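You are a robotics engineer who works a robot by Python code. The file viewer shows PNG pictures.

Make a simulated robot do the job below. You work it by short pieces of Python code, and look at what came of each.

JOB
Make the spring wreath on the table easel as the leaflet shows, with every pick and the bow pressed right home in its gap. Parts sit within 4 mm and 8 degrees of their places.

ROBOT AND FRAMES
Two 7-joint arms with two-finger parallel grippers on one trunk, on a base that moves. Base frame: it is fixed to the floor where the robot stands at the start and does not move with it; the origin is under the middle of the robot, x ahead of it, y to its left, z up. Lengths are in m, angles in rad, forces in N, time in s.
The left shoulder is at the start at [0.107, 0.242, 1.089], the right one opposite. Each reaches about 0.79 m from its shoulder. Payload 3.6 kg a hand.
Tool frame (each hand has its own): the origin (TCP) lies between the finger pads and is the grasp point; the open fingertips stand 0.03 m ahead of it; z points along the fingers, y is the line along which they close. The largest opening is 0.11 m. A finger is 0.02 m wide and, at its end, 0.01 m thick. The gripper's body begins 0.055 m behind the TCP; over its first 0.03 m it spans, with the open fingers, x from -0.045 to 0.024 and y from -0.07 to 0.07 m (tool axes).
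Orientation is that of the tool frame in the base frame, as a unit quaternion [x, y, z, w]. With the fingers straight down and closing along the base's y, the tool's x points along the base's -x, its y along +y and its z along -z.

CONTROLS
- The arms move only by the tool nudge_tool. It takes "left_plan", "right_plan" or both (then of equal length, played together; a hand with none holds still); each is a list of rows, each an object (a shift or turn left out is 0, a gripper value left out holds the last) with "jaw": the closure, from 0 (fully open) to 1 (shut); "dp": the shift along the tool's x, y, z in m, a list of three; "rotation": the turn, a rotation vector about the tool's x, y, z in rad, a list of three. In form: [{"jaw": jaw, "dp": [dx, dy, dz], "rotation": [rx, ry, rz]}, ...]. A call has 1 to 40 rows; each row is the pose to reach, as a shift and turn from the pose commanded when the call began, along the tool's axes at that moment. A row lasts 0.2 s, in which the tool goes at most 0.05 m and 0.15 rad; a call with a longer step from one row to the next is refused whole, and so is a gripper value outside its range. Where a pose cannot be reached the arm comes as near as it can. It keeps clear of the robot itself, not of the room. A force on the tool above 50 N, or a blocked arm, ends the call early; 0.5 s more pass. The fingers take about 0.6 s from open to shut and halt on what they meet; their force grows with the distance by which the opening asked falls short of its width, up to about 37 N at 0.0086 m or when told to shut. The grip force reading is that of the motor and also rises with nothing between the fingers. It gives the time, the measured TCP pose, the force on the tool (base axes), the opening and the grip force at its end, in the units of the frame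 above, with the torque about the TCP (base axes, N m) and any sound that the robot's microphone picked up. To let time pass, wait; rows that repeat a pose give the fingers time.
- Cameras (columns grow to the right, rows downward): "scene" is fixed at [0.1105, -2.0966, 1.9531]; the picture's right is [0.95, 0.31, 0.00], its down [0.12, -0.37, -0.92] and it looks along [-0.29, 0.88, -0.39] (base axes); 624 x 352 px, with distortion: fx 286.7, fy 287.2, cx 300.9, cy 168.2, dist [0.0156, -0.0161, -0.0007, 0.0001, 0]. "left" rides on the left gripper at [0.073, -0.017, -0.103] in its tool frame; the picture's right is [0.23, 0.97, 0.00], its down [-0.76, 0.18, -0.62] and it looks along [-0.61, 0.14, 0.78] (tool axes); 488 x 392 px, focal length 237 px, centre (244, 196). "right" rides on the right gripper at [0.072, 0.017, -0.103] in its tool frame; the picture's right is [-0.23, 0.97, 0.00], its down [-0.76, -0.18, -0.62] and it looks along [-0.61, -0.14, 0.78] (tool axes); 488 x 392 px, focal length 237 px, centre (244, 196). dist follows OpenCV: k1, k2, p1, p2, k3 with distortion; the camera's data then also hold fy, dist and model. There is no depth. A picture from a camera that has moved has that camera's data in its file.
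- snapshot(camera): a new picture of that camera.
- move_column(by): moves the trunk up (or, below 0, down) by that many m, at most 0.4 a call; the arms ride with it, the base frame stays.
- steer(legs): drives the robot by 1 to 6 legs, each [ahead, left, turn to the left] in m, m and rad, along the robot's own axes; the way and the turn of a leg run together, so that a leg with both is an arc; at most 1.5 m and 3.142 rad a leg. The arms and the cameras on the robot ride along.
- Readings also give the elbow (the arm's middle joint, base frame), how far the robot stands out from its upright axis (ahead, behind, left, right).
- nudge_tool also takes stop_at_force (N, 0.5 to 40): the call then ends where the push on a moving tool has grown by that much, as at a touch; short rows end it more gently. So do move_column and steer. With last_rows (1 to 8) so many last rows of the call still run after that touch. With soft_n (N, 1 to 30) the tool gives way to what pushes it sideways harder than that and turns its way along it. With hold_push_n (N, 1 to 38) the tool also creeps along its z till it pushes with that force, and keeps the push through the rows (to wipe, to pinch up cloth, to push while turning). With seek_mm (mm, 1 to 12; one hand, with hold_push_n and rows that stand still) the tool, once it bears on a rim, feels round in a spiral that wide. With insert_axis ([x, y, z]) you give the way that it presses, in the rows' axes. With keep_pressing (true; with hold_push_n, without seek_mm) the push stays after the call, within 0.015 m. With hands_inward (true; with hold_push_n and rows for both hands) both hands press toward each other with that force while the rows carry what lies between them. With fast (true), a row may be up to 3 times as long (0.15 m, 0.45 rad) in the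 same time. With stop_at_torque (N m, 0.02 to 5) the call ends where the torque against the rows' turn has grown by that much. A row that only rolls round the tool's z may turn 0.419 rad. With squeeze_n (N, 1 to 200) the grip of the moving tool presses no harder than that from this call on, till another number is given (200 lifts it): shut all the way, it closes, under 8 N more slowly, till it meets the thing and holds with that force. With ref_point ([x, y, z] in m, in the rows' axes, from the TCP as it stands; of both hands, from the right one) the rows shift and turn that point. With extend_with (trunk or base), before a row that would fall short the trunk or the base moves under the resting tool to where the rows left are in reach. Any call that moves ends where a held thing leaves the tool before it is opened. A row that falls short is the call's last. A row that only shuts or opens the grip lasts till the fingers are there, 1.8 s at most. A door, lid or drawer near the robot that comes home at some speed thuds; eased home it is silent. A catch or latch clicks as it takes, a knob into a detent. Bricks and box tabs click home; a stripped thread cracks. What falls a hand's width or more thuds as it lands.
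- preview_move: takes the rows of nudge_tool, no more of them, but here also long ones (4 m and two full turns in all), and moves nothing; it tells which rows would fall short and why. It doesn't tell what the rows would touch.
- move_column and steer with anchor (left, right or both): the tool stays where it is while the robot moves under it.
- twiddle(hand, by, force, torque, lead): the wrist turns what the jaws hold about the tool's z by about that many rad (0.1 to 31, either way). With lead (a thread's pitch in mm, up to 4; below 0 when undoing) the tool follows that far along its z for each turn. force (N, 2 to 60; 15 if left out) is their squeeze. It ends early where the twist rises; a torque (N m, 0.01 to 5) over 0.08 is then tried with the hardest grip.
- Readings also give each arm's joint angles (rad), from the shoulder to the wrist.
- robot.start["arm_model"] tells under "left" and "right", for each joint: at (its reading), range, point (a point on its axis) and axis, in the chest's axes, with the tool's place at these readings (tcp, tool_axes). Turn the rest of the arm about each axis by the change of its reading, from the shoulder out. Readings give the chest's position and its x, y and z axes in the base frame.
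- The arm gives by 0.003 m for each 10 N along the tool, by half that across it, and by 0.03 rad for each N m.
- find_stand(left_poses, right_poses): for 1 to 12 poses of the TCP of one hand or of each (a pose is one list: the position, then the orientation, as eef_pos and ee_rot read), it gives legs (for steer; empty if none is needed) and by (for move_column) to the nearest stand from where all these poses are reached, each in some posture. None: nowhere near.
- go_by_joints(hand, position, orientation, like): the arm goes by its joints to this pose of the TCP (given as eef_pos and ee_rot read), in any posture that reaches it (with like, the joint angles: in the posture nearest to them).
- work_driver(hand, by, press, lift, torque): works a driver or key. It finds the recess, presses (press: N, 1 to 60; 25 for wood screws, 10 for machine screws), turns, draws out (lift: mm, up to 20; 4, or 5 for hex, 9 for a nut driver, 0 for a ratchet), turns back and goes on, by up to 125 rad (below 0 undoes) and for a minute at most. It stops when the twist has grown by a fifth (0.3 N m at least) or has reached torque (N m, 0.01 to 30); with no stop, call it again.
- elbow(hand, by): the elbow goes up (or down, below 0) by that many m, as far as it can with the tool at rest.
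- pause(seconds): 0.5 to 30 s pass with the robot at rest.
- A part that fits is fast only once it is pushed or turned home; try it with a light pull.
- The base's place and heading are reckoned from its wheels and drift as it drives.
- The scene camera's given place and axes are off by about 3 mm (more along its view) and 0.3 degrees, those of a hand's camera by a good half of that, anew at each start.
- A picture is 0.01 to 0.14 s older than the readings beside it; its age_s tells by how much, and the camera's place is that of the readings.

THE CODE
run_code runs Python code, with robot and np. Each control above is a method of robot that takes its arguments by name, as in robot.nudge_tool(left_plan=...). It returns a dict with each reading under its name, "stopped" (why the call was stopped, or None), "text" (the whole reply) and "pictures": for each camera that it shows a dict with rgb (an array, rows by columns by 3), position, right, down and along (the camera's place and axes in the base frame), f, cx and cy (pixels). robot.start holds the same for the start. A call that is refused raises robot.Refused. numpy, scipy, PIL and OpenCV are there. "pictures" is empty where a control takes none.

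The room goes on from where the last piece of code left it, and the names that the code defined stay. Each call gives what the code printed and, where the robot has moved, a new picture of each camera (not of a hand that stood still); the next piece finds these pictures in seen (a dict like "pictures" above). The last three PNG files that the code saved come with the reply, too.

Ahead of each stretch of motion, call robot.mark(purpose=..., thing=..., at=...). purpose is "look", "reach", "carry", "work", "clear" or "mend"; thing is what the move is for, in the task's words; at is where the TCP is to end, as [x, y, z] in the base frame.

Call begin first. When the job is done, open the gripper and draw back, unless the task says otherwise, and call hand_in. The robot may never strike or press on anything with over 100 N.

Request:
begin()

```text
The code runs in /workdir/runs/start0.
t: 0.0
left_eef_pos: [0.3077, 0.1638, 1.2907]
left_ee_rot: [-0.002, 1.0, -0.002, 0.0]
left_ft_force: [-0.4, 0.4, -0.5]
left_torque: [0.0, 0.03, -0.01]
left_gripper_width: 0.11
left_grip_force: 0.1
left_joint angles: [2.96, 0.621, -1.627, 1.667, -1.667, 2.704, -3.011]
left_elbow: [0.2222, 0.3992, 1.3311]
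right_eef_pos: [0.3044, -0.1665, 1.2899]
right_ee_rot: [-0.001, 1.0, 0.002, 0.0]
right_ft_force: [-0.3, -0.6, -0.4]
right_torque: [0.01, -0.01, 0.01]
right_gripper_width: 0.11
right_grip_force: 0.1
right_joint angles: [2.96, 0.627, -1.625, 1.674, -1.665, 2.705, -3.011]
right_elbow: [0.2198, -0.3992, 1.3338]
trunk travel left (down, up): [-0.206, 0.557]
robot x, y, heading: [0.0014, 0.0023, 0.002]
stands out: [0.355, 0.273, 0.465, 0.467]
chest position: [0.0875, -0.0003, 1.0939]
chest axes: [[0.9697, 0.0, -0.2444], [0.0, 1.0, 0.0], [0.2444, 0.0, 0.9697]]
at 0 s; pictures: scene, right, left
```

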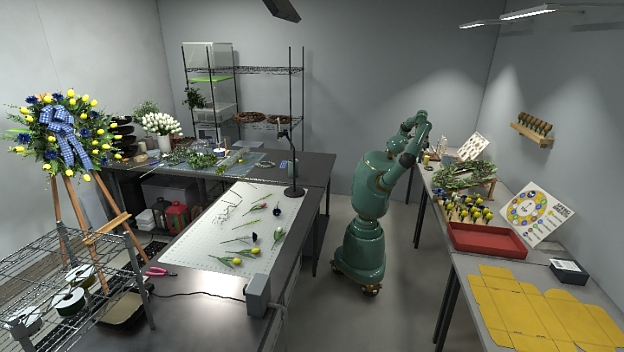

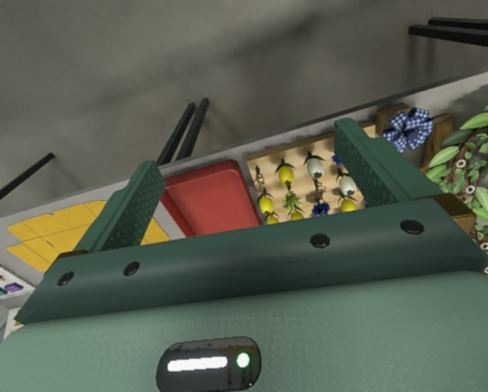

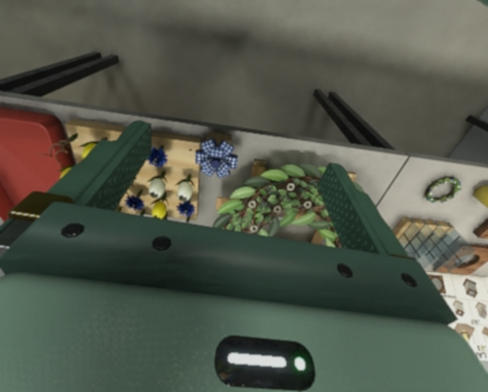

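```python
from PIL import Image
import cv2, os
print(os.getcwd())
print(robot.start.keys())
for k,p in robot.start['pictures'].items():
    print(k,{a:(b if a!='rgb' else b.shape) for a,b in p.items()})
def crop(p,box,s,name):
    im=Image.fromarray(p['rgb'] if isinstance(p,dict) else p).crop(box)
    im=im.resize((int(im.width*s),int(im.height*s)),Image.LANCZOS); im.save(name)
P=robot.start['pictures']
crop(P['scene'],(400,110,624,310),5,'a.png')
crop(P['left'],(0,0,488,392),2.5,'b.png')
crop(P['right'],(0,0,488,392),2.5,'c.png')
print(robot.start['arm_model'])
```

```text
/workdir/runs/start0
dict_keys(['stopped', 'text', 't', 'left_eef_pos', 'left_ee_rot', 'left_ft_force', 'left_torque', 'left_gripper_width', 'left_grip_force', 'left_joint angles', 'left_elbow', 'right_eef_pos', 'right_ee_rot', 'right_ft_force', 'right_torque', 'right_gripper_width', 'right_grip_force', 'right_joint angles', 'right_elbow', 'trunk travel left (down, up)', 'robot x, y, heading', 'stands out', 'chest position', 'chest axes', 'pictures', 'arm_model'])
scene {'position': array([ 0.1105, -2.0966,  1.9531]), 'right': array([0.9507, 0.31  , 0.    ]), 'down': array([ 0.1196, -0.3667, -0.9226]), 'along': array([-0.286 ,  0.8772, -0.3857]), 'f': 286.7, 'cx': 300.9, 'cy': 168.2, 'fy': 287.2, 'dist': array([ 0.0156, -0.0161, -0.0007,  0.0001,  0.    ]), 'model': 'radial', 'age_s': 0.093, 'rgb': (352, 624, 3)}
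right {'position': array([ 0.2322, -0.1494,  1.3933]), 'right': array([0.2282, 0.9736, 0.0034]), 'down': array([ 0.7606, -0.1804,  0.6237]), 'along': array([ 0.6078, -0.1396, -0.7817]), 'f': 236.9, 'cx': 244.0, 'cy': 196.0, 'age_s': 0.109, 'rgb': (392, 488, 3)}
left {'position': array([0.2344, 0.149 , 1.3957]), 'right': array([-0.2315,  0.9729, -0.0032]), 'down': array([0.7615, 0.1833, 0.6216]), 'along': array([ 0.6053,  0.1414, -0.7833]), 'f': 236.9, 'cx': 244.0, 'cy': 196.0, 'age_s': 0.099, 'rgb': (392, 488, 3)}
{'left': {'at': [2.96008, 0.62046, -1.62682, 1.66609, -1.66661, 2.70421, -3.00999], 'range': [[-1.15192, 2.96706], [-0.40143, 2.56563], [-2.56563, 2.56563], [0.03491, 2.51327], [-2.86234, 2.86234], [-2.86234, 2.86234], [-3.00197, 3.00197]], 'point': [[0.0194, 0.1737, 0.0002], [0.0194, 0.2417, 0.0002], [0.0331, 0.2961, 0.0751], [0.0698, 0.3994, 0.2662], [0.0878, 0.3344, 0.3355], [0.1162, 0.1652, 0.4299], [0.1297, 0.165, 0.3766]], 'axis': [[0.0, -1.0, 0.0], [-0.9837, 0.0, 0.1801], [-0.1465, -0.5814, -0.8003], [0.9763, 0.0455, -0.2118], [-0.1449, 0.8639, -0.4823], [-0.0146, 0.8606, 0.509], [-0.2447, 0.0036, 0.9696]], 'slides': [False, False, False, False, False, False, False], 'tcp': [0.1627, 0.1646, 0.2457], 'tool_axes': [[-0.9696, -0.0038, -0.2447], [-0.0028, 1.0, -0.0044], [0.2447, -0.0036, -0.9696]]}, 'right': {'at': [2.96008, 0.62605, -1.62455, 1.67377, -1.66592, 2.70439, -3.00999], 'range': [[-1.15192, 2.96706], [-0.40143, 2.56563], [-2.56563, 2.56563], [0.03491, 2.51327], [-2.86234, 2.86234], [-2.86234, 2.86234], [-3.00197, 3.00197]], 'point': [[0.0194, -0.1737, 0.0002], [0.0194, -0.2417, 0.0002], [0.0331, -0.2966, 0.0748], [0.0696, -0.4009, 0.2654], [0.0874, -0.3358, 0.3345], [0.1153, -0.1664, 0.4287], [0.1287, -0.1662, 0.3754]], 'axis': [[0.0, -1.0, 0.0],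 [0.9837, 0.0, -0.1801], [0.1459, -0.586, 0.7971], [-0.9766, 0.0435, 0.2108], [0.1424, 0.8651, 0.481], [0.0124, 0.8599, -0.5103], [0.2448, 0.0027, -0.9696]], 'slides': [False, False, False, False, False, False, False], 'tcp': [0.1618, -0.1659, 0.2445], 'tool_axes': [[-0.9696, 0.0009, -0.2448], [0.0002, 1.0, 0.0028], [0.2448, 0.0027, -0.9696]]}}
at 0 s; pictures: a.png, b.png, c.png
```

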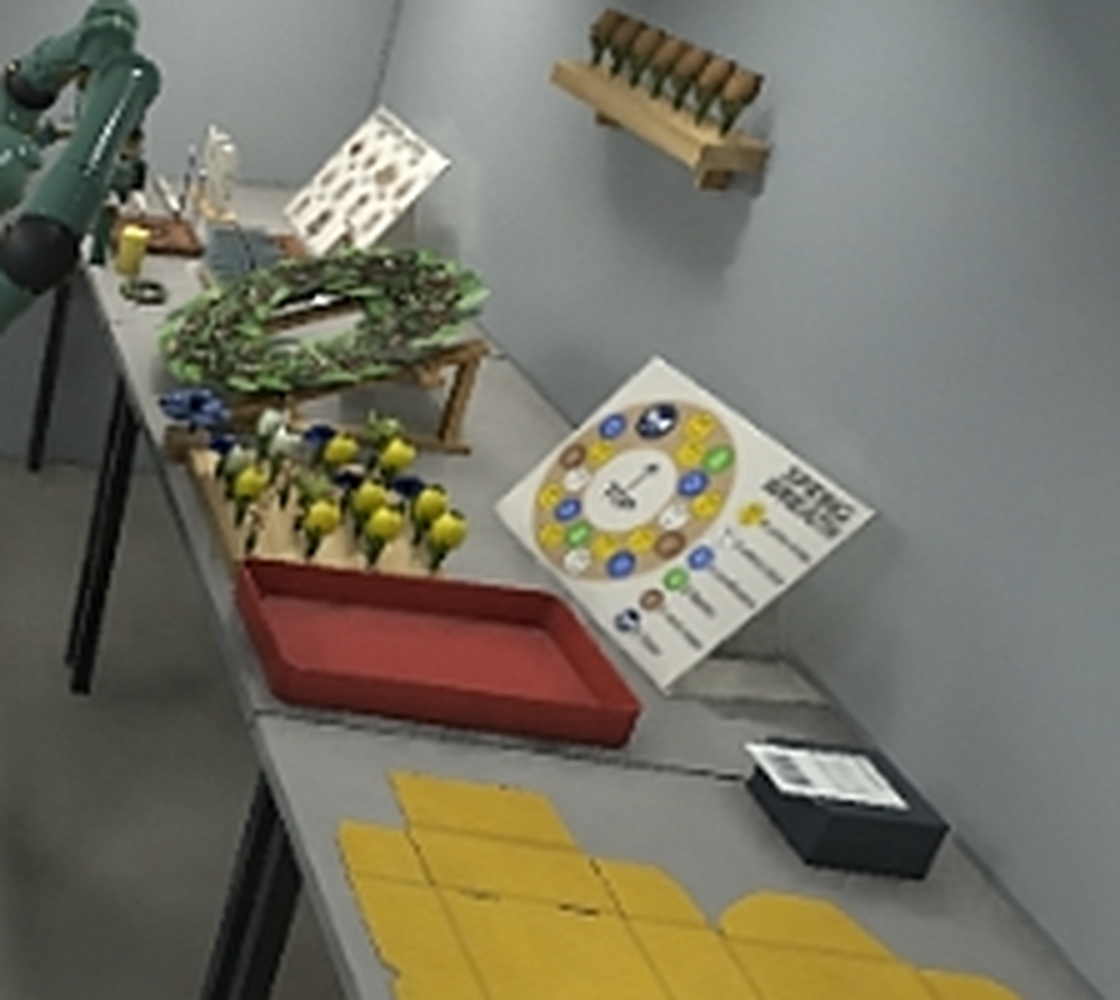

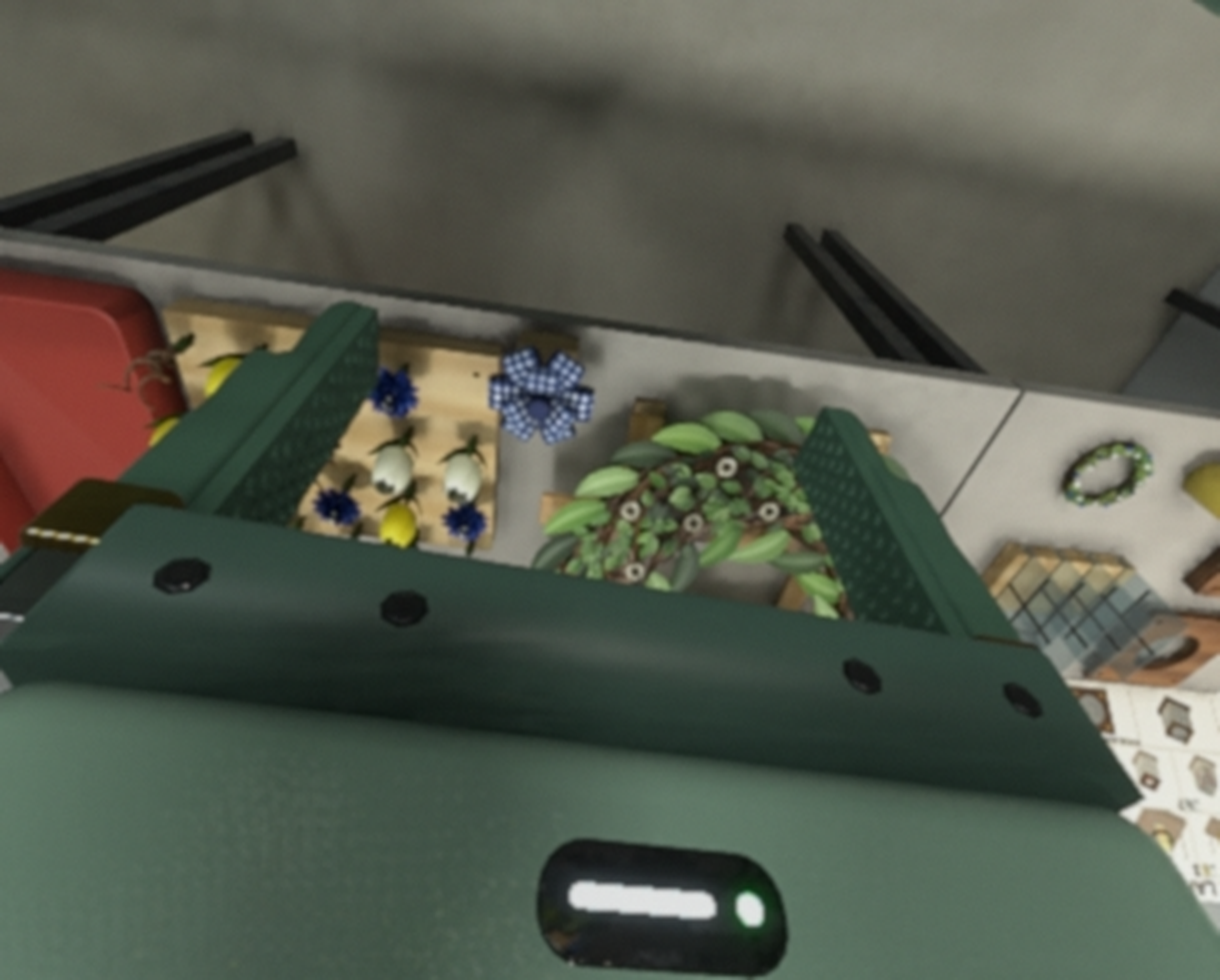

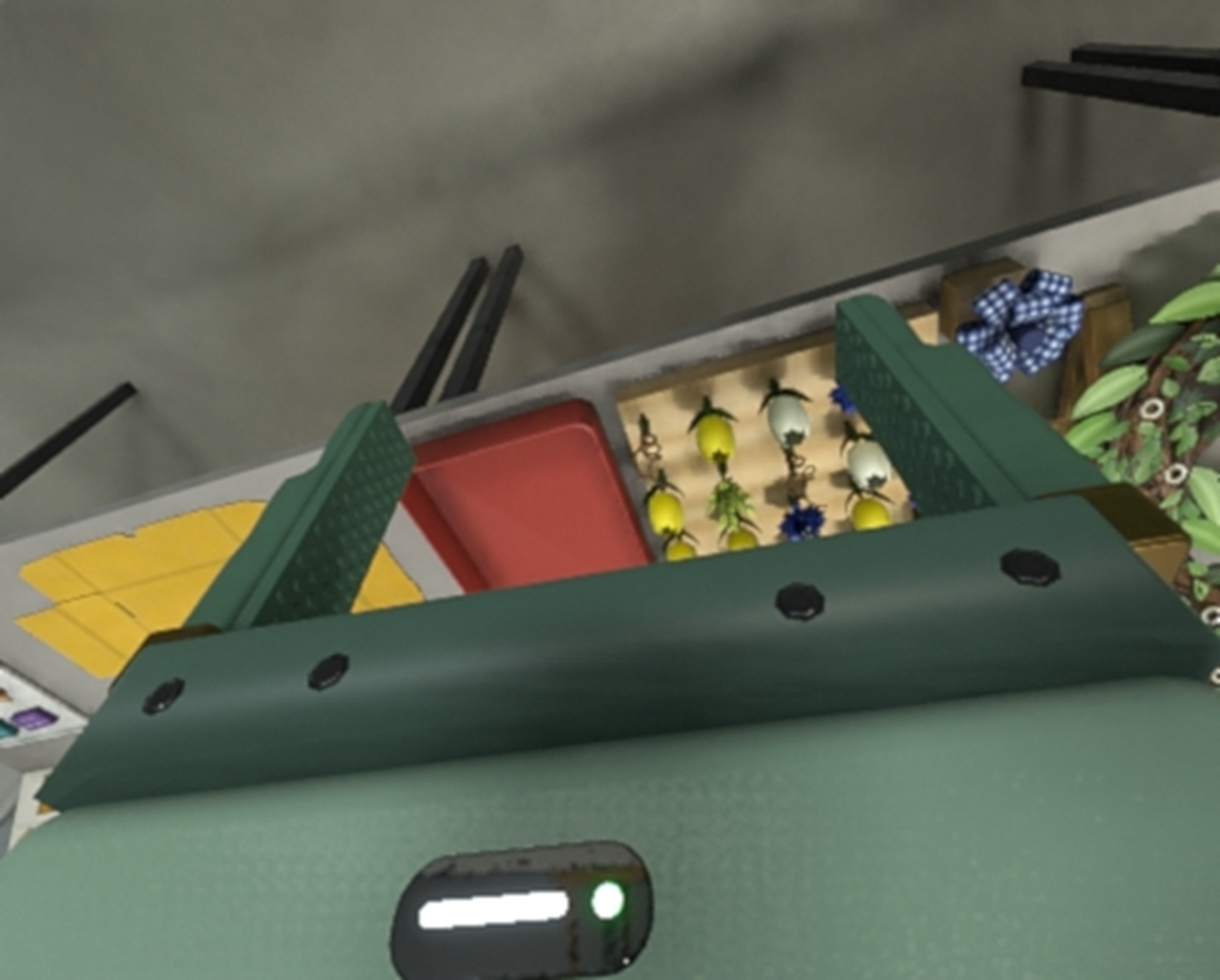

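```python
from scipy.spatial.transform import Rotation as Rot
np.set_printoptions(precision=4,suppress=True,linewidth=150)
def ray(p,u,v):
    x=(u-p['cx'])/p['f']; y=(v-p['cy'])/p.get('fy',p['f'])
    if 'dist' in p:
        K=np.array([[p['f'],0,p['cx']],[0,p['fy'],p['cy']],[0,0,1]])
        x,y=cv2.undistortPoints(np.array([[[u,v]]],float),K,np.array(p['dist']))[0,0]
    d=x*np.array(p['right'])+y*np.array(p['down'])+np.array(p['along'])
    return np.array(p['position']),d/np.linalg.norm(d)
def proj(p,X):
    X=np.asarray(X,float); d=X-np.array(p['position'])
    z=d@np.array(p['along']); x=d@np.array(p['right'])/z; y=d@np.array(p['down'])/z
    if 'dist' in p:
        k1,k2,p1,p2,k3=p['dist']; r=x*x+y*y; g=1+k1*r+k2*r*r+k3*r**3
        x,y=x*g+2*p1*x*y+p2*(r+2*x*x), y*g+p1*(r+2*y*y)+2*p2*x*y
    return np.stack([p['cx']+p['f']*x,p['cy']+p.get('fy',p['f'])*y],-1)
def tri(obs):
    A=np.zeros((3,3));b=np.zeros(3)
    for p,u,v in obs:
        o,d=ray(p,u,v); M=np.eye(3)-np.outer(d,d); A+=M; b+=M@o
    X=np.linalg.solve(A,b)
    return X,[np.round(proj(p,X)-[u,v],1) for p,u,v in obs]
def onz(p,u,v,z):
    o,d=ray(p,u,v); return o+d*(z-o[2])/d[2]
L,R_,S=P['left'],P['right'],P['scene']
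print('bow',tri([(L,539/2.5,408/2.5),(R_,1030/2.5,338/2.5)]))
print('bow',tri([(L,539/2.5,408/2.5),(R_,1030/2.5,338/2.5),(S,400+195/5,110+403/5)]))
print('hole',tri([(L,630/2.5,510/2.5),(R_,1152/2.5,408/2.5)]))
print('hole',tri([(L,635/2.5,571/2.5),(R_,1176/2.5,474/2.5)]))
print('board corner',tri([(L,165/2.5,311/2.5),(R_,617/2.5,402/2.5)]))
print('white',tri([(L,392/2.5,470/2.5),(R_,868/2.5,465/2.5)]))
ims=[robot.snapshot(camera='scene')['pictures']['scene']['rgb'].astype(float) for i in range(12)]
Sm=np.mean(ims,0).astype(np.uint8)
crop(Sm,(495,175,580,255),12,'a.png')
crop(Sm,(425,150,505,235),12,'b.png')
```

```text
bow (array([0.5195, 0.1487, 0.9248]), [array([ 0. , -0.3]), array([0. , 0.3])])
bow (array([0.5179, 0.1484, 0.9247]), [array([ 0. , -0.9]), array([ 0. , -0.4]), array([ 0.4, -0.1])])
hole (array([0.6045, 0.2563, 0.9417]), [array([ 0. , -0.3]), array([0.1, 0.3])])
hole (array([0.6628, 0.2761, 0.968 ]), [array([-0., -0.]), array([ 0., -0.])])
board corner (array([ 0.5409, -0.2121,  0.8529]), [array([ 0. , -0.5]), array([0.1, 0.4])])
white (array([0.6217, 0.0192, 0.9279]), [array([-0.,  0.]), array([ 0., -0.])])
at 0 s; pictures: a.png, b.png
```

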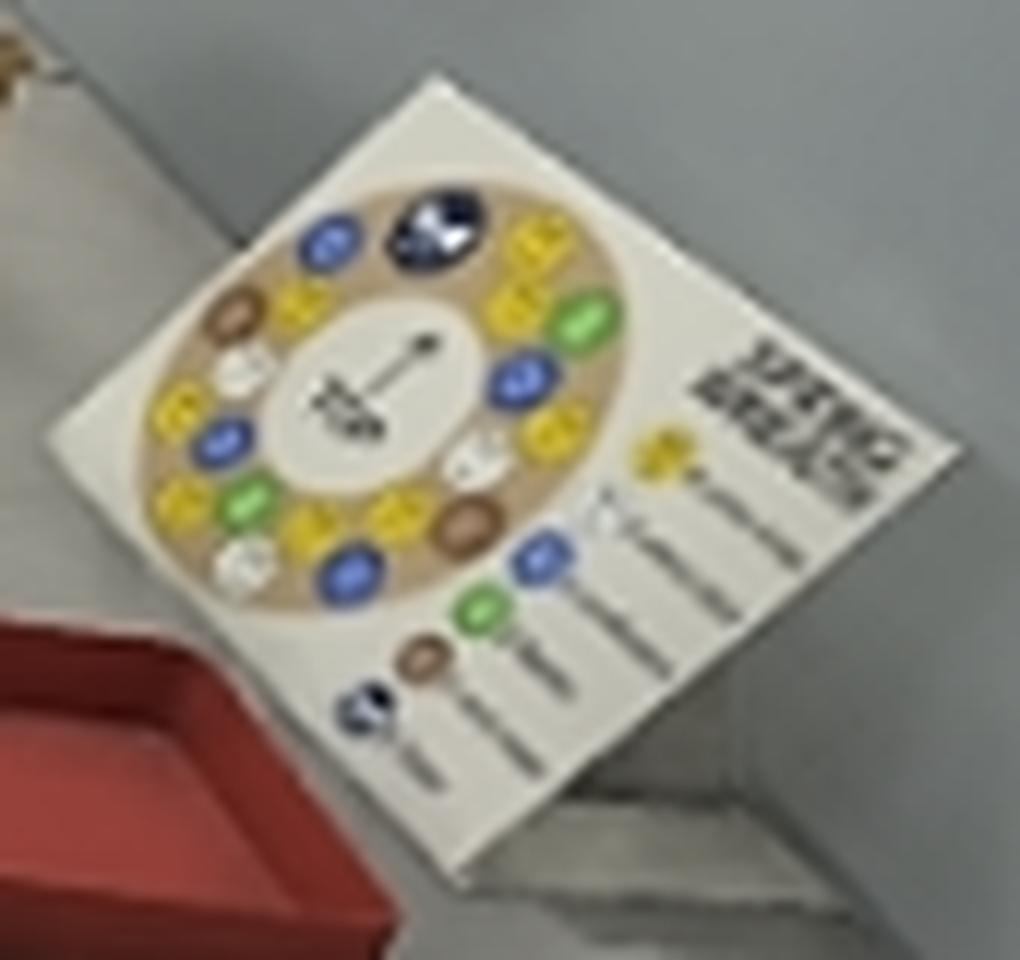

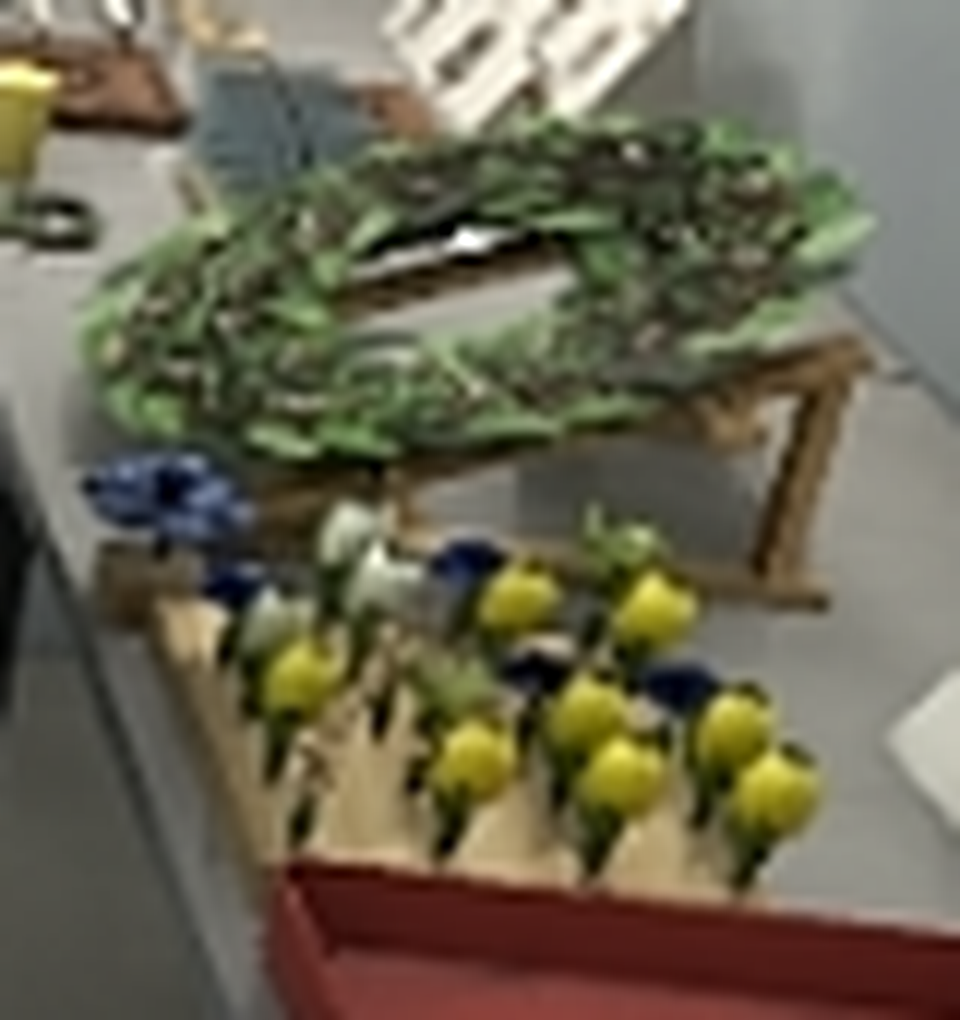

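```python
q=np.array([[437,72],[965,450],[460,888],[45,437]])/12+[495,175]-0.5
H=cv2.getPerspectiveTransform(np.float32([[0,0],[1200,0],[1200,850],[0,850]]),np.float32(q))
w=cv2.warpPerspective(Sm,H,(1200,850),flags=cv2.INTER_CUBIC|cv2.WARP_INVERSE_MAP)
Image.fromarray(w).save('a.png')
for z in (0.82,0.83):
    print(z,onz(S,*q[2],z),onz(S,*q[3],z))
    print(' edge',onz(L,1022/2.5,388/2.5,z),onz(L,0,235/2.5,z),onz(R_,1219/2.5,185/2.5,z))
print('tray corner',tri([(L,135/2.5,292/2.5),(R_,585/2.5,403/2.5)]))
print('easel foot',tri([(L,632/2.5,405/2.5),(R_,1085/2.5,298/2.5)]))
print('board far',onz(S,425+770/12,150+905/12,0.853))
print('easel rear foot',onz(S,425+825/12,150+605/12,0.825))
print(robot.start['text'])
```

```text
0.82 [ 1.0164 -0.2919  0.82  ] [0.9423 0.1476 0.82  ]
 edge [0.4363 0.6564 0.82  ] [ 0.5179 -0.3673  0.82  ] [0.4673 0.3483 0.82  ]
0.83 [ 1.0084 -0.3078  0.83  ] [0.9349 0.1278 0.83  ]
 edge [0.4328 0.6476 0.83  ] [ 0.513  -0.3583  0.83  ] [0.4632 0.3396 0.83  ]
tray corner (array([ 0.5397, -0.2474,  0.8371]), [array([-0.1,  0.8]), array([-0.1, -0.7])])
easel foot (array([0.5409, 0.2448, 0.8418]), [array([ 0.2, -0.9]), array([0.1, 1.1])])
board far [ 0.8059 -0.1499  0.853 ]
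easel rear foot [0.9511 0.311  0.825 ]
t: 0.0
left_eef_pos: [0.3077, 0.1638, 1.2907]
left_ee_rot: [-0.002, 1.0, -0.002, 0.0]
left_ft_force: [-0.4, 0.4, -0.5]
left_torque: [0.0, 0.03, -0.01]
left_gripper_width: 0.11
left_grip_force: 0.1
left_joint angles: [2.96, 0.621, -1.627, 1.667, -1.667, 2.704, -3.011]
left_elbow: [0.2222, 0.3992, 1.3311]
right_eef_pos: [0.3044, -0.1665, 1.2899]
right_ee_rot: [-0.001, 1.0, 0.002, 0.0]
right_ft_force: [-0.3, -0.6, -0.4]
right_torque: [0.01, -0.01, 0.01]
right_gripper_width: 0.11
right_grip_force: 0.1
right_joint angles: [2.96, 0.627, -1.625, 1.674, -1.665, 2.705, -3.011]
right_elbow: [0.2198, -0.3992, 1.3338]
trunk travel left (down, up): [-0.206, 0.557]
robot x, y, heading: [0.0014, 0.0023, 0.002]
stands out: [0.355, 0.273, 0.465, 0.467]
chest position: [0.0875, -0.0003, 1.0939]
chest axes: [[0.9697, 0.0, -0.2444], [0.0, 1.0, 0.0], [0.2444, 0.0, 0.9697]]
at 0 s; pictures: a.png
```

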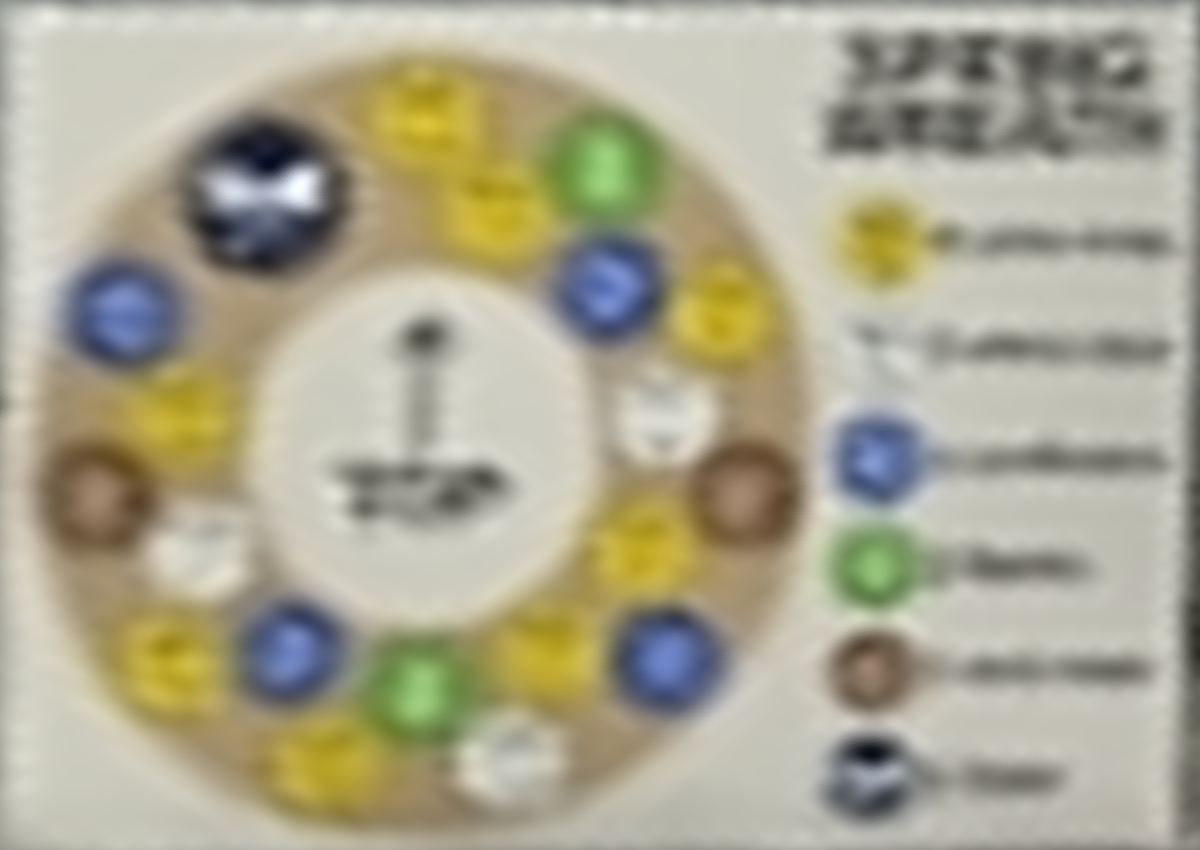

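```python
def Rz_(zdir,yaw=0.0):
    # tool z = zdir; at yaw 0 the tool x points back toward the robot (-x)
    z=np.array(zdir,float); z/=np.linalg.norm(z)
    R0=Rot.from_euler('z',0)*Rot.from_quat([0,1,0,0])
    ax=np.cross([0,0,-1],z); s=np.linalg.norm(ax)
    Rt=Rot.from_rotvec(ax/s*np.arctan2(s,-z[2])) if s>1e-9 else Rot.identity()
    return Rt*Rot.from_euler('z',yaw)*R0
def pose(p,R): return list(map(float,p))+list(map(float,R.as_quat()))
hd=0.08; t=np.radians(25)
n0=np.array([-np.sin(t)*np.cos(hd),-np.sin(t)*np.sin(hd),np.cos(t)]); up0=np.array([np.cos(t)*np.cos(hd),np.cos(t)*np.sin(hd),np.sin(t)]); lf0=np.cross(n0,up0)
c0=np.array([0.73,0.37,1.0])
ps=[pose(c0+0.16*d+h*n0,Rz_(-n0,y)) for d,h,y in [(up0,0.15,0),(up0,0.05,0.7),(-up0,0.05,0),(lf0,0.15,0.7),(lf0,0.05,-0.7),(-lf0,0.05,0)]]
pb=[pose(p,Rz_([0,0,-1],0)) for p in [(0.78,-0.17,0.93),(0.78,-0.17,1.05),(0.56,-0.19,0.93),(0.76,0.1,0.93),(0.52,0.15,0.93)]]
print(robot.find_stand(left_poses=ps+pb))
print(robot.find_stand(left_poses=ps))
```

```text
{'stopped': None, 'text': 'legs: [[0.375, -0.15, 0.0], [0.0, 0.0, -0.262]]\nby: 0.3', 'legs': [[0.375, -0.15, 0.0], [0.0, 0.0, -0.262]], 'by': 0.3, 'pictures': {}}
{'stopped': None, 'text': 'legs: [[0.3, -0.075, 0.0]]\nby: 0.2', 'legs': [[0.3, -0.075, 0.0]], 'by': 0.2, 'pictures': {}}
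at 0 s; pictures: scene
```

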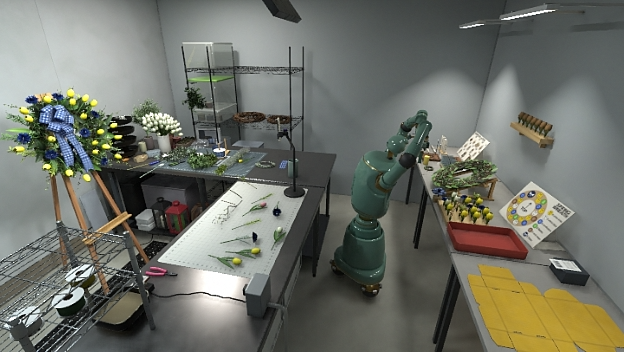

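```python
im=cv2.resize(Sm[95:310,310:470],None,fx=5,fy=5,interpolation=cv2.INTER_CUBIC)
def dr(X,c,txt=None):
    u,v=(proj(S,X)-[310,95]+0.5)*5
    cv2.circle(im,(int(u),int(v)),3,c,-1)
    if txt: cv2.putText(im,txt,(int(u)+4,int(v)),0,0.4,c,1)
for z in (0.1,0.3,0.5,0.7,0.82,1.0,1.2):
    for x in (-0.3,-0.2,-0.1,0,0.1,0.2,0.3): dr([x,0,z],(255,0,0) if z!=0.82 else (255,255,0),'%.1f'%x if z==0.82 else None)
Image.fromarray(im).save('a.png')
for p in ps+pb:
    print(np.round(p[:3],2),robot.find_stand(left_poses=[p])['text'].replace('\n',' '),'|',robot.find_stand(right_poses=[p])['text'].replace('\n',' '))
```

```text
[0.81 0.38 1.2 ] legs: [[0.225, 0.075, 0.0]] by: 0.1 | legs: [[0.375, 0.3, 0.0]] by: 0.1
[0.85 0.38 1.11] legs: [[0.225, 0.075, 0.0]] by: 0.0 | legs: [[0.375, 0.3, 0.0]] by: 0.1
[0.56 0.36 0.98] legs: [] by: 0.0 | legs: [[0.075, 0.225, 0.0]] by: 0.0
[0.65 0.52 1.14] legs: [[0.15, 0.0, 0.0]] by: 0.0 | legs: [[0.3, 0.375, 0.0]] by: 0.1
[0.7  0.53 1.05] legs: [[0.15, 0.0, 0.0]] by: 0.0 | legs: [[0.225, 0.45, 0.0]] by: 0.0
[0.72 0.21 1.05] legs: [[0.075, 0.0, 0.0]] by: 0.0 | legs: [[0.225, 0.15, 0.0]] by: 0.0
[ 0.78 -0.17  0.93] legs: [[0.3, -0.15, 0.0]] by: 0.0 | legs: [[0.225, 0.0, 0.0]] by: 0.0
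[ 0.78 -0.17  1.05] legs: [[0.3, -0.15, 0.0]] by: 0.0 | legs: [[0.225, 0.0, 0.0]] by: 0.0
[ 0.56 -0.19  0.93] legs: [[0.15, -0.075, 0.0]] by: 0.0 | legs: [] by: 0.0
[0.76 0.1  0.93] legs: [[0.15, -0.075, 0.0]] by: -0.1 | legs: [[0.225, 0.15, 0.0]] by: 0.0
[0.52 0.15 0.93] legs: [] by: 0.0 | legs: [[0.075, 0.075, 0.0]] by: 0.0
at 0 s; pictures: scene, a.png
```

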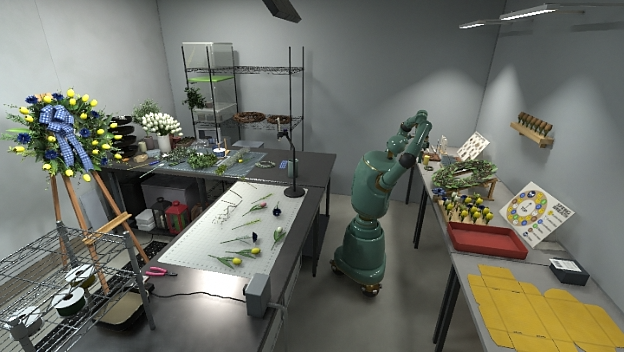

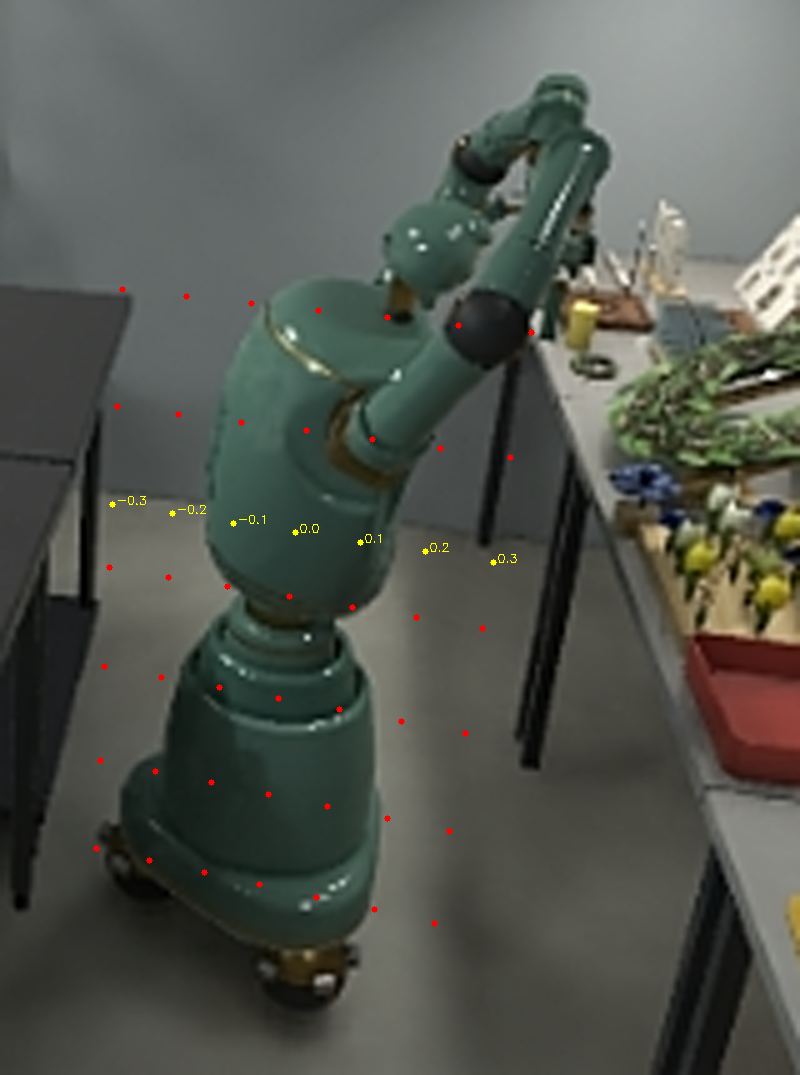

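```python
from scipy.optimize import least_squares
AM=robot.start['arm_model']
def rodr(a,t):
    K=np.array([[0,-a[2],a[1]],[a[2],0,-a[0]],[-a[1],a[0],0]]); return np.eye(3)+np.sin(t)*K+(1-np.cos(t))*K@K
def fk(hand,q,chest):
    m=AM[hand]; Rm=np.eye(3); tt=np.zeros(3); pts=[]
    for i in range(7):
        a=np.array(m['axis'][i]); a=a/np.linalg.norm(a); p=np.array(m['point'][i])
        pts.append(Rm@p+tt)
        Ri=rodr(a,q[i]-m['at'][i]); tt=tt+Rm@(p-Ri@p); Rm=Rm@Ri
    cp,cR=chest
    return cp+cR@(Rm@np.array(m['tcp'])+tt), cR@Rm@np.array(m['tool_axes']).T, np.array([cp+cR@x for x in pts])
def chest_of(r): return np.array(r['chest position']),np.array(r['chest axes']).T
ch0=chest_of(robot.start)
print(fk('left',robot.start['left_joint angles'],ch0))
def ik(hand,p,R,chest,q0,wreg=0.02,qref=None):
    rg=np.array(AM[hand]['range']); Rm=R.as_matrix(); mid=rg.mean(1); hw=(rg[:,1]-rg[:,0])/2
    def f(q):
        pp,RR,_=fk(hand,q,chest)
        reg=wreg*((q-mid)/hw)**5 if qref is None else wreg*(q-qref)
        return np.r_[(pp-p)*10,Rot.from_matrix(RR@Rm.T).as_rotvec()*2,reg]
    s=least_squares(f,np.clip(q0,rg[:,0]+1e-3,rg[:,1]-1e-3),bounds=(rg[:,0],rg[:,1]),max_nfev=60)
    return s.x,np.linalg.norm(s.fun[:6]),np.min(np.minimum(s.x-rg[:,0],rg[:,1]-s.x))
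ch=(ch0[0]+[0.27,-0.08,0.08],ch0[1])
q0=np.array(robot.start['left_joint angles'])
for p,z in [((0.66,-0.05,0.95),(0,0,-1)),((0.78,-0.17,0.95),(0,0,-1)),((0.56,-0.19,0.95),(0,0,-1)),(c0+0.08*n0,-n0),(c0+0.12*n0+0.16*up0,-n0),(c0+0.08*n0+0.16*lf0,-n0),(c0+0.06*n0-0.16*up0,-n0)]:
    print(np.round(p,2))
    q=q0.copy()
    for y in (0,-0.5,-1,-1.57,-2.3,-3.1,0.5,1,1.57):
        if y==0.5:q=q0.copy()
        q,e,mg=ik('left',np.array(p),Rz_(z,y),ch,q)
        print('  ',y,np.round(q,2),round(e,3),round(mg,2),np.round(fk('left',q,ch)[2][3],2))
```

```text
(array([0.3054, 0.1645, 1.2922]), array([[-1.    , -0.0028,  0.0006],
       [-0.0028,  1.    , -0.0031],
       [-0.0006, -0.0031, -1.    ]]), array([[0.1064, 0.1734, 1.0894],
       [0.1064, 0.2414, 1.0894],
       [0.1379, 0.2958, 1.1586],
       [0.2202, 0.3992, 1.3349],
       [0.2546, 0.3342, 1.3977],
       [0.3053, 0.165 , 1.4822],
       [0.3053, 0.1648, 1.4272]]))
[ 0.66 -0.05  0.95]
   0 [ 1.98  0.31 -1.83  2.08 -2.    1.57 -1.86] 0.0 0.43 [0.68 0.23 1.21]
   -0.5 [ 2.04  0.29 -1.89  2.08 -1.93  1.48 -2.33] 0.0 0.43 [0.68 0.22 1.23]
   -1 [ 2.18  0.24 -2.02  2.08 -1.77  1.29 -2.78] 0.0 0.22 [0.67 0.21 1.27]
   -1.57 [ 2.51  0.01 -2.32  2.19 -1.57  0.74 -3.  ] 0.269 0.0 [0.63 0.14 1.35]
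   -2.3 [ 2.85 -0.39 -2.57  2.29 -1.77  0.03 -3.  ] 0.474 0.0 [0.54 0.03 1.4 ]
   -3.1 [ 2.91 -0.4  -2.57  2.15 -2.86 -0.4  -2.48] 0.259 0.0 [0.53 0.02 1.41]
   0.5 [ 1.97  0.31 -1.82  2.08 -2.01  1.59 -1.37] 0.0 0.43 [0.68 0.23 1.21]
   1 [ 1.97  0.31 -1.81  2.08 -2.01  1.59 -0.87] 0.0 0.43 [0.68 0.23 1.21]
   1.57 [ 1.97  0.31 -1.81  2.08 -2.01  1.59 -0.3 ] 0.0 0.43 [0.68 0.23 1.21]
[ 0.78 -0.17  0.95]
   0 [ 1.89 -0.11 -1.78  1.24 -1.93  1.67 -2.32] 0.0 0.29 [0.68 0.1  1.19]
   -0.5 [ 1.96 -0.13 -1.87  1.24 -1.8   1.58 -2.8 ] 0.0 0.2 [0.68 0.09 1.2 ]
   -1 [ 2.14 -0.14 -2.08  1.42 -1.57  1.24 -3.  ] 0.28 0.0 [0.67 0.09 1.25]
   -1.57 [ 2.37 -0.22 -2.31  1.7  -1.57  0.74 -3.  ] 0.77 0.0 [0.64 0.07 1.31]
   -2.3 [ 2.6  -0.4  -2.57  1.85 -1.86  0.13 -3.  ] 1.008 0.0 [0.59 0.02 1.35]
   -3.1 [ 2.35 -0.4  -2.57  1.1  -2.86 -1.3  -2.05] 0.609 0.0 [0.63 0.02 1.29]
   0.5 [ 1.87 -0.11 -1.74  1.24 -1.98  1.7  -1.83] 0.0 0.3 [0.68 0.1  1.18]
   1 [ 1.87 -0.11 -1.74  1.24 -1.99  1.71 -1.33] 0.0 0.3 [0.68 0.1  1.18]
   1.57 [ 1.87 -0.11 -1.74  1.24 -1.99  1.71 -0.76] 0.0 0.3 [0.68 0.1  1.18]
[ 0.56 -0.19  0.95]
   0 [ 1.88 -0.2  -1.7   1.9  -2.07  1.7  -1.57] 0.0 0.2 [0.68 0.07 1.18]
   -0.5 [ 1.9  -0.2  -1.71  1.9  -2.05  1.67 -2.06] 0.0 0.2 [0.68 0.07 1.19]
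   -1 [ 1.98 -0.21 -1.76  1.9  -1.95  1.56 -2.51] 0.0 0.19 [0.67 0.07 1.21]
   -1.57 [ 2.27 -0.29 -1.92  1.9  -1.59  1.17 -3.  ] 0.013 0.0 [0.64 0.05 1.29]
   -2.3 [ 2.65 -0.4  -2.09  2.16 -1.71  0.51 -3.  ] 0.562 0.0 [0.57 0.02 1.37]
   -3.1 [ 2.87 -0.4  -2.27  2.06 -2.86 -0.43 -2.22] 0.596 0.0 [0.53 0.02 1.4 ]
   0.5 [ 1.88 -0.2  -1.7   1.9  -2.08  1.7  -1.07] 0.0 0.2 [0.68 0.07 1.18]
   1 [ 1.88 -0.2  -1.7   1.9  -2.08  1.7  -0.57] 0.0 0.2 [0.68 0.07 1.18]
   1.57 [ 1.88 -0.2  -1.7   1.9  -2.07  1.7   0.  ] 0.0 0.2 [0.68 0.07 1.18]
[0.7  0.37 1.07]
   0 [ 0.59  2.15 -0.43  2.22 -1.64  0.99 -2.93] 0.001 0.07 [0.35 0.43 1.33]
   -0.5 [ 0.3   2.54 -0.48  2.32 -1.57  0.4  -3.  ] 0.265 0.0 [0.39 0.35 1.42]
   -1 [ 0.27  2.57 -0.55  2.36 -2.02  0.23 -3.  ] 0.406 0.0 [0.4  0.34 1.42]
   -1.57 [ 0.24  2.57 -0.66  2.22 -2.86 -0.22 -2.59] 0.438 0.0 [0.4  0.35 1.42]
   -2.3 [ 0.17  2.57 -0.62  2.04 -2.86 -0.56 -3.  ] 0.559 0.0 [0.42 0.35 1.42]
   -3.1 [-0.01  2.57 -0.39  1.65 -2.86 -1.29 -3.  ] 1.275 0.0 [0.47 0.34 1.41]
   0.5 [ 0.83  1.93 -0.51  2.22 -1.87  1.3  -2.49] 0.0 0.3 [0.34 0.46 1.26]
   1 [ 0.74  1.99 -0.47  2.22 -1.8   1.2  -1.97] 0.0 0.3 [0.34 0.45 1.28]
   1.57 [ 0.77  1.97 -0.48  2.21 -1.83  1.23 -1.41] 0.0 0.3 [0.34 0.45 1.28]
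[0.82 0.38 1.18]
   0 [ 2.97  1.1  -2.53  1.72 -1.86  1.45 -3.  ] 0.317 0.0 [0.46 0.43 1.3 ]
   -0.5 [ 2.97  1.1  -2.57  1.92 -2.09  1.34 -3.  ] 0.894 0.0 [0.46 0.43 1.3 ]
   -1 [ 2.89  1.07 -2.57  2.05 -2.37  1.25 -3.  ] 1.467 0.0 [0.48 0.43 1.3 ]
   -1.57 [ 2.71  1.13 -2.57  2.05 -2.81  0.95 -3.  ] 2.102 0.0 [0.49 0.44 1.27]
   -2.3 [ 2.26  0.48 -2.54  0.03 -2.86 -2.41 -1.86] 1.034 0.0 [0.64 0.29 1.27]
   -3.1 [ 2.26  0.48 -2.54  0.03 -2.86 -2.41 -2.66] 1.033 0.0 [0.64 0.29 1.27]
   0.5 [ 2.48  1.23 -1.84  1.6  -2.11  1.85 -2.87] 0.0 0.13 [0.48 0.45 1.24]
   1 [ 2.36  1.24 -1.69  1.6  -2.18  1.91 -2.4 ] 0.0 0.6 [0.49 0.45 1.23]
   1.57 [ 2.32  1.24 -1.63  1.6  -2.2   1.93 -1.84] 0.0 0.65 [0.49 0.45 1.23]
[0.68 0.53 1.07]
   0 [ 0.55  2.27 -0.74  1.99 -1.57  0.63 -3.  ] 0.519 0.0 [0.34 0.41 1.35]
   -0.5 [ 0.07  2.57 -0.85  1.74 -2.75 -0.67 -1.5 ] 0.001 0.0 [0.44 0.35 1.41]
   -1 [ 0.07  2.57 -0.85  1.74 -2.75 -0.67 -2.  ] 0.001 0.0 [0.44 0.35 1.41]
   -1.57 [ 0.07  2.57 -0.85  1.74 -2.75 -0.67 -2.57] 0.001 0.0 [0.44 0.35 1.41]
   -2.3 [ 0.04  2.54 -0.79  1.64 -2.86 -0.82 -3.  ] 0.267 0.0 [0.45 0.35 1.41]
   -3.1 [-0.22  2.24 -0.3   0.95 -2.86 -1.81 -3.  ] 1.252 0.0 [0.48 0.41 1.32]
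   0.5 [ 0.88  2.03 -0.78  1.8  -1.57  1.12 -3.  ] 0.115 0.0 [0.32 0.45 1.28]
   1 [ 0.97  1.98 -0.8   1.74 -1.59  1.23 -2.62] 0.0 0.38 [0.32 0.46 1.26]
   1.57 [ 1.02  1.96 -0.83  1.74 -1.63  1.26 -2.05] 0.0 0.6 [0.32 0.46 1.25]
[0.56 0.36 0.99]
   0 [ 0.76  2.4  -1.12  2.51 -1.68  0.45 -2.91] 0.195 0.0 [0.28 0.39 1.36]
   -0.5 [ 0.36  2.57 -1.04  2.51 -2.54 -0.01 -2.24] 0.197 0.0 [0.36 0.35 1.42]
   -1 [ 0.36  2.57 -1.04  2.51 -2.66 -0.01 -2.61] 0.197 0.0 [0.36 0.35 1.42]
   -1.57 [ 0.36  2.57 -1.04  2.51 -2.86 -0.01 -2.98] 0.196 0.0 [0.36 0.35 1.42]
   -2.3 [ 0.15  2.57 -0.85  2.26 -2.86 -0.51 -3.  ] 1.017 0.0 [0.42 0.35 1.42]
   -3.1 [ 0.05  2.57 -0.63  1.95 -2.86 -1.2  -3.  ] 1.945 0.0 [0.45 0.35 1.41]
   0.5 [ 0.99  2.33 -1.21  2.51 -1.78  0.68 -2.47] 0.195 0.0 [0.25 0.41 1.32]
   1 [ 1.14  2.29 -1.27  2.51 -1.83  0.8  -2.01] 0.194 0.0 [0.24 0.41 1.29]
   1.57 [ 1.17  2.29 -1.28  2.51 -1.84  0.83 -1.45] 0.194 0.0 [0.23 0.41 1.29]
at 0 s; pictures: none, as the robot has not moved
```

```python
c0=np.array([0.705,0.406,0.994])
T=[]
for a in np.radians([0,45,90,135,180,225,270,315]):
    d=np.cos(a)*up0+np.sin(a)*lf0
    for h in (0.05,0.14): T.append((c0+0.19*d+h*n0,-n0))
for p in [(0.79,-0.15),(0.57,-0.19),(0.77,0.09),(0.55,0.06),(0.52,0.15)]:
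    for z in (0.93,1.04): T.append((np.array([*p,z]),np.array([0,0,-1.])))
res=[]
for bx in (0.16,0.2,0.24,0.27):
  for by in (-0.15,-0.1,-0.05,0,0.05):
    for th in (-0.4,-0.2,0,0.2):
      for dz in (0,0.1,0.2,0.3):
        sh=np.array([bx,by,dz])+Rot.from_euler('z',th).apply([0.1064,0.2414,1.0894])
        ds=[np.linalg.norm(p-0.19*z-sh) for p,z in T]
        res.append((min(min(ds)-0.22,0.60-max(ds)),bx,by,th,dz,min(ds),max(ds)))
res.sort(reverse=True)
for r in res[:25]: print(np.round(r,3))
```

```text
[ 0.009  0.2   -0.1   -0.2    0.3    0.229  0.579]
[ 0.006  0.24  -0.15   0.     0.3    0.243  0.594]
[ 0.005  0.27  -0.15   0.2    0.3    0.246  0.595]
[ 0.002  0.27  -0.15   0.     0.3    0.222  0.576]
[ 0.002  0.24  -0.1    0.2    0.     0.226  0.598]
[ 0.001  0.16  -0.1   -0.4    0.3    0.242  0.599]
[ 0.001  0.24  -0.15  -0.2    0.3    0.221  0.588]
[ 0.     0.16  -0.05  -0.4    0.3    0.22   0.586]
[-0.002  0.24  -0.1    0.     0.3    0.218  0.595]
[-0.003  0.24  -0.15   0.2    0.2    0.221  0.603]
[-0.004  0.2   -0.1    0.     0.     0.216  0.602]
[-0.004  0.2   -0.1   -0.4    0.3    0.216  0.575]
[-0.006  0.16  -0.1    0.     0.1    0.224  0.606]
[-0.008  0.24  -0.15   0.2    0.1    0.219  0.608]
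[-0.008  0.2   -0.15   0.     0.2    0.225  0.608]
[-0.009  0.16  -0.1   -0.2    0.3    0.25   0.609]
[-0.009  0.16  -0.05  -0.2    0.     0.211  0.59 ]
[-0.01   0.2   -0.15  -0.2    0.3    0.246  0.61 ]
[-0.012  0.2   -0.05   0.     0.     0.208  0.608]
[-0.013  0.2   -0.15   0.     0.1    0.223  0.613]
[-0.013  0.24  -0.1   -0.2    0.3    0.207  0.549]
[-0.015  0.2   -0.05  -0.4    0.3    0.205  0.557]
[-0.016  0.27  -0.15  -0.2    0.3    0.204  0.576]
[-0.016  0.16  -0.1   -0.2    0.2    0.204  0.586]
[-0.016  0.27  -0.1    0.     0.3    0.204  0.573]
at 0 s; pictures: none, as the robot has not moved
```

```python
robot.mark(purpose='reach',thing='picks and wreath on the table easel',at=[0.31,0.16,1.57])
r=robot.move_column(by=0.28)
print(r['text'])
```

```text
t: 3.8
left_eef_pos: [0.2009, 0.164, 1.608]
left_ee_rot: [-0.004, 0.996, -0.005, 0.093]
left_ft_force: [-0.6, 0.1, -0.2]
left_torque: [-0.02, 0.01, 0.01]
left_gripper_width: 0.11
left_grip_force: 0.1
left_joint angles: [2.957, 0.613, -1.698, 1.653, -1.609, 2.632, -3.0]
left_elbow: [0.0946, 0.3957, 1.6364]
right_eef_pos: [0.2012, -0.1655, 1.6061]
right_ee_rot: [0.0, 0.996, 0.001, 0.091]
right_ft_force: [0.4, 0.1, 0.0]
right_torque: [0.02, -0.01, 0.0]
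right_gripper_width: 0.11
right_grip_force: 0.2
right_joint angles: [2.958, 0.614, -1.696, 1.66, -1.616, 2.641, -3.012]
right_elbow: [0.0916, -0.3988, 1.6366]
trunk travel left (down, up): [-0.486, 0.277]
robot x, y, heading: [0.0014, 0.0023, 0.002]
stands out: [0.25, 0.273, 0.465, 0.466]
chest position: [0.012, 0.0006, 1.3728]
chest axes: [[0.9995, 0.0, -0.0324], [0.0, 1.0, 0.0], [0.0324, 0.0, 0.9995]]
the left hand was carried 0.106 m aside
the right hand was carried 0.106 m aside
at 4 s; pictures: scene, right, left
```

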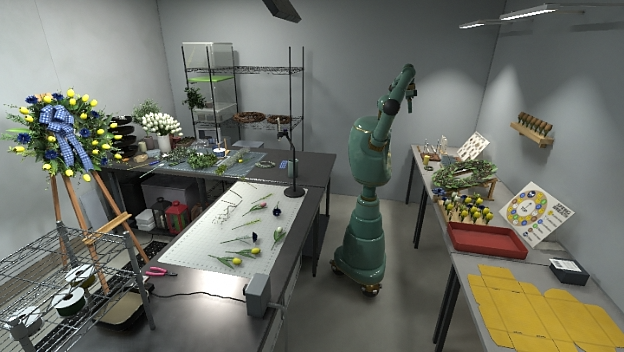

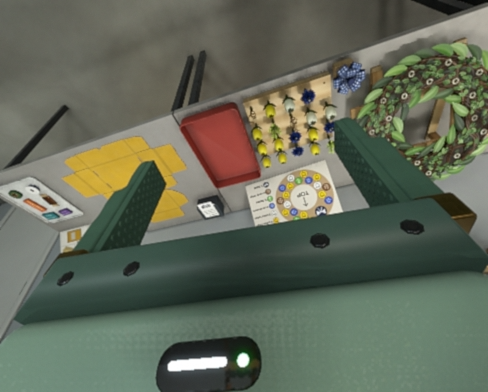

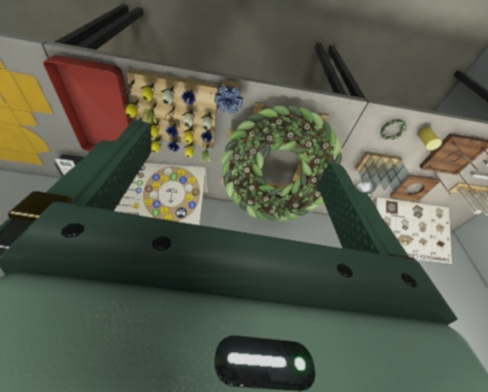

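```python
def snap(cam,n=6):
    ps=[robot.snapshot(camera=cam)['pictures'][cam] for i in range(n)]
    p=dict(ps[-1]); p['rgb']=np.mean([x['rgb'].astype(float) for x in ps],0).round().astype(np.uint8); return p
def zoom(p,box,s,name,pts=None,flip=False,grid=True):
    x0,y0,x1,y1=box
    M=np.array([[s,0,-x0*s],[0,s,-y0*s]],float)
    im=cv2.warpAffine(p['rgb'],M,(int((x1-x0)*s),int((y1-y0)*s)),flags=cv2.INTER_CUBIC)
    if pts is not None:
        for k,X in (pts.items() if isinstance(pts,dict) else enumerate(pts)):
            uv=proj(p,X) if len(X)==3 else np.array(X)
            u,v=(uv-[x0,y0])*s
            if abs(u)<1e4 and abs(v)<1e4:
                cv2.circle(im,(int(round(u)),int(round(v))),2,(255,0,255),-1); cv2.putText(im,str(k),(int(u)+5,int(v)-5),0,0.45,(255,0,255),1)
    if name: Image.fromarray(im).save(name)
    return im
L1=snap('left');R1=snap('right');S1=snap('scene')
zoom(L1,(210,90,350,230),8,'a.png')
zoom(L1,(115,60,255,230),7,'b.png')
zoom(R1,(235,40,488,235),5,'c.png')
```

```text
at 4 s; pictures: a.png, b.png, c.png
```

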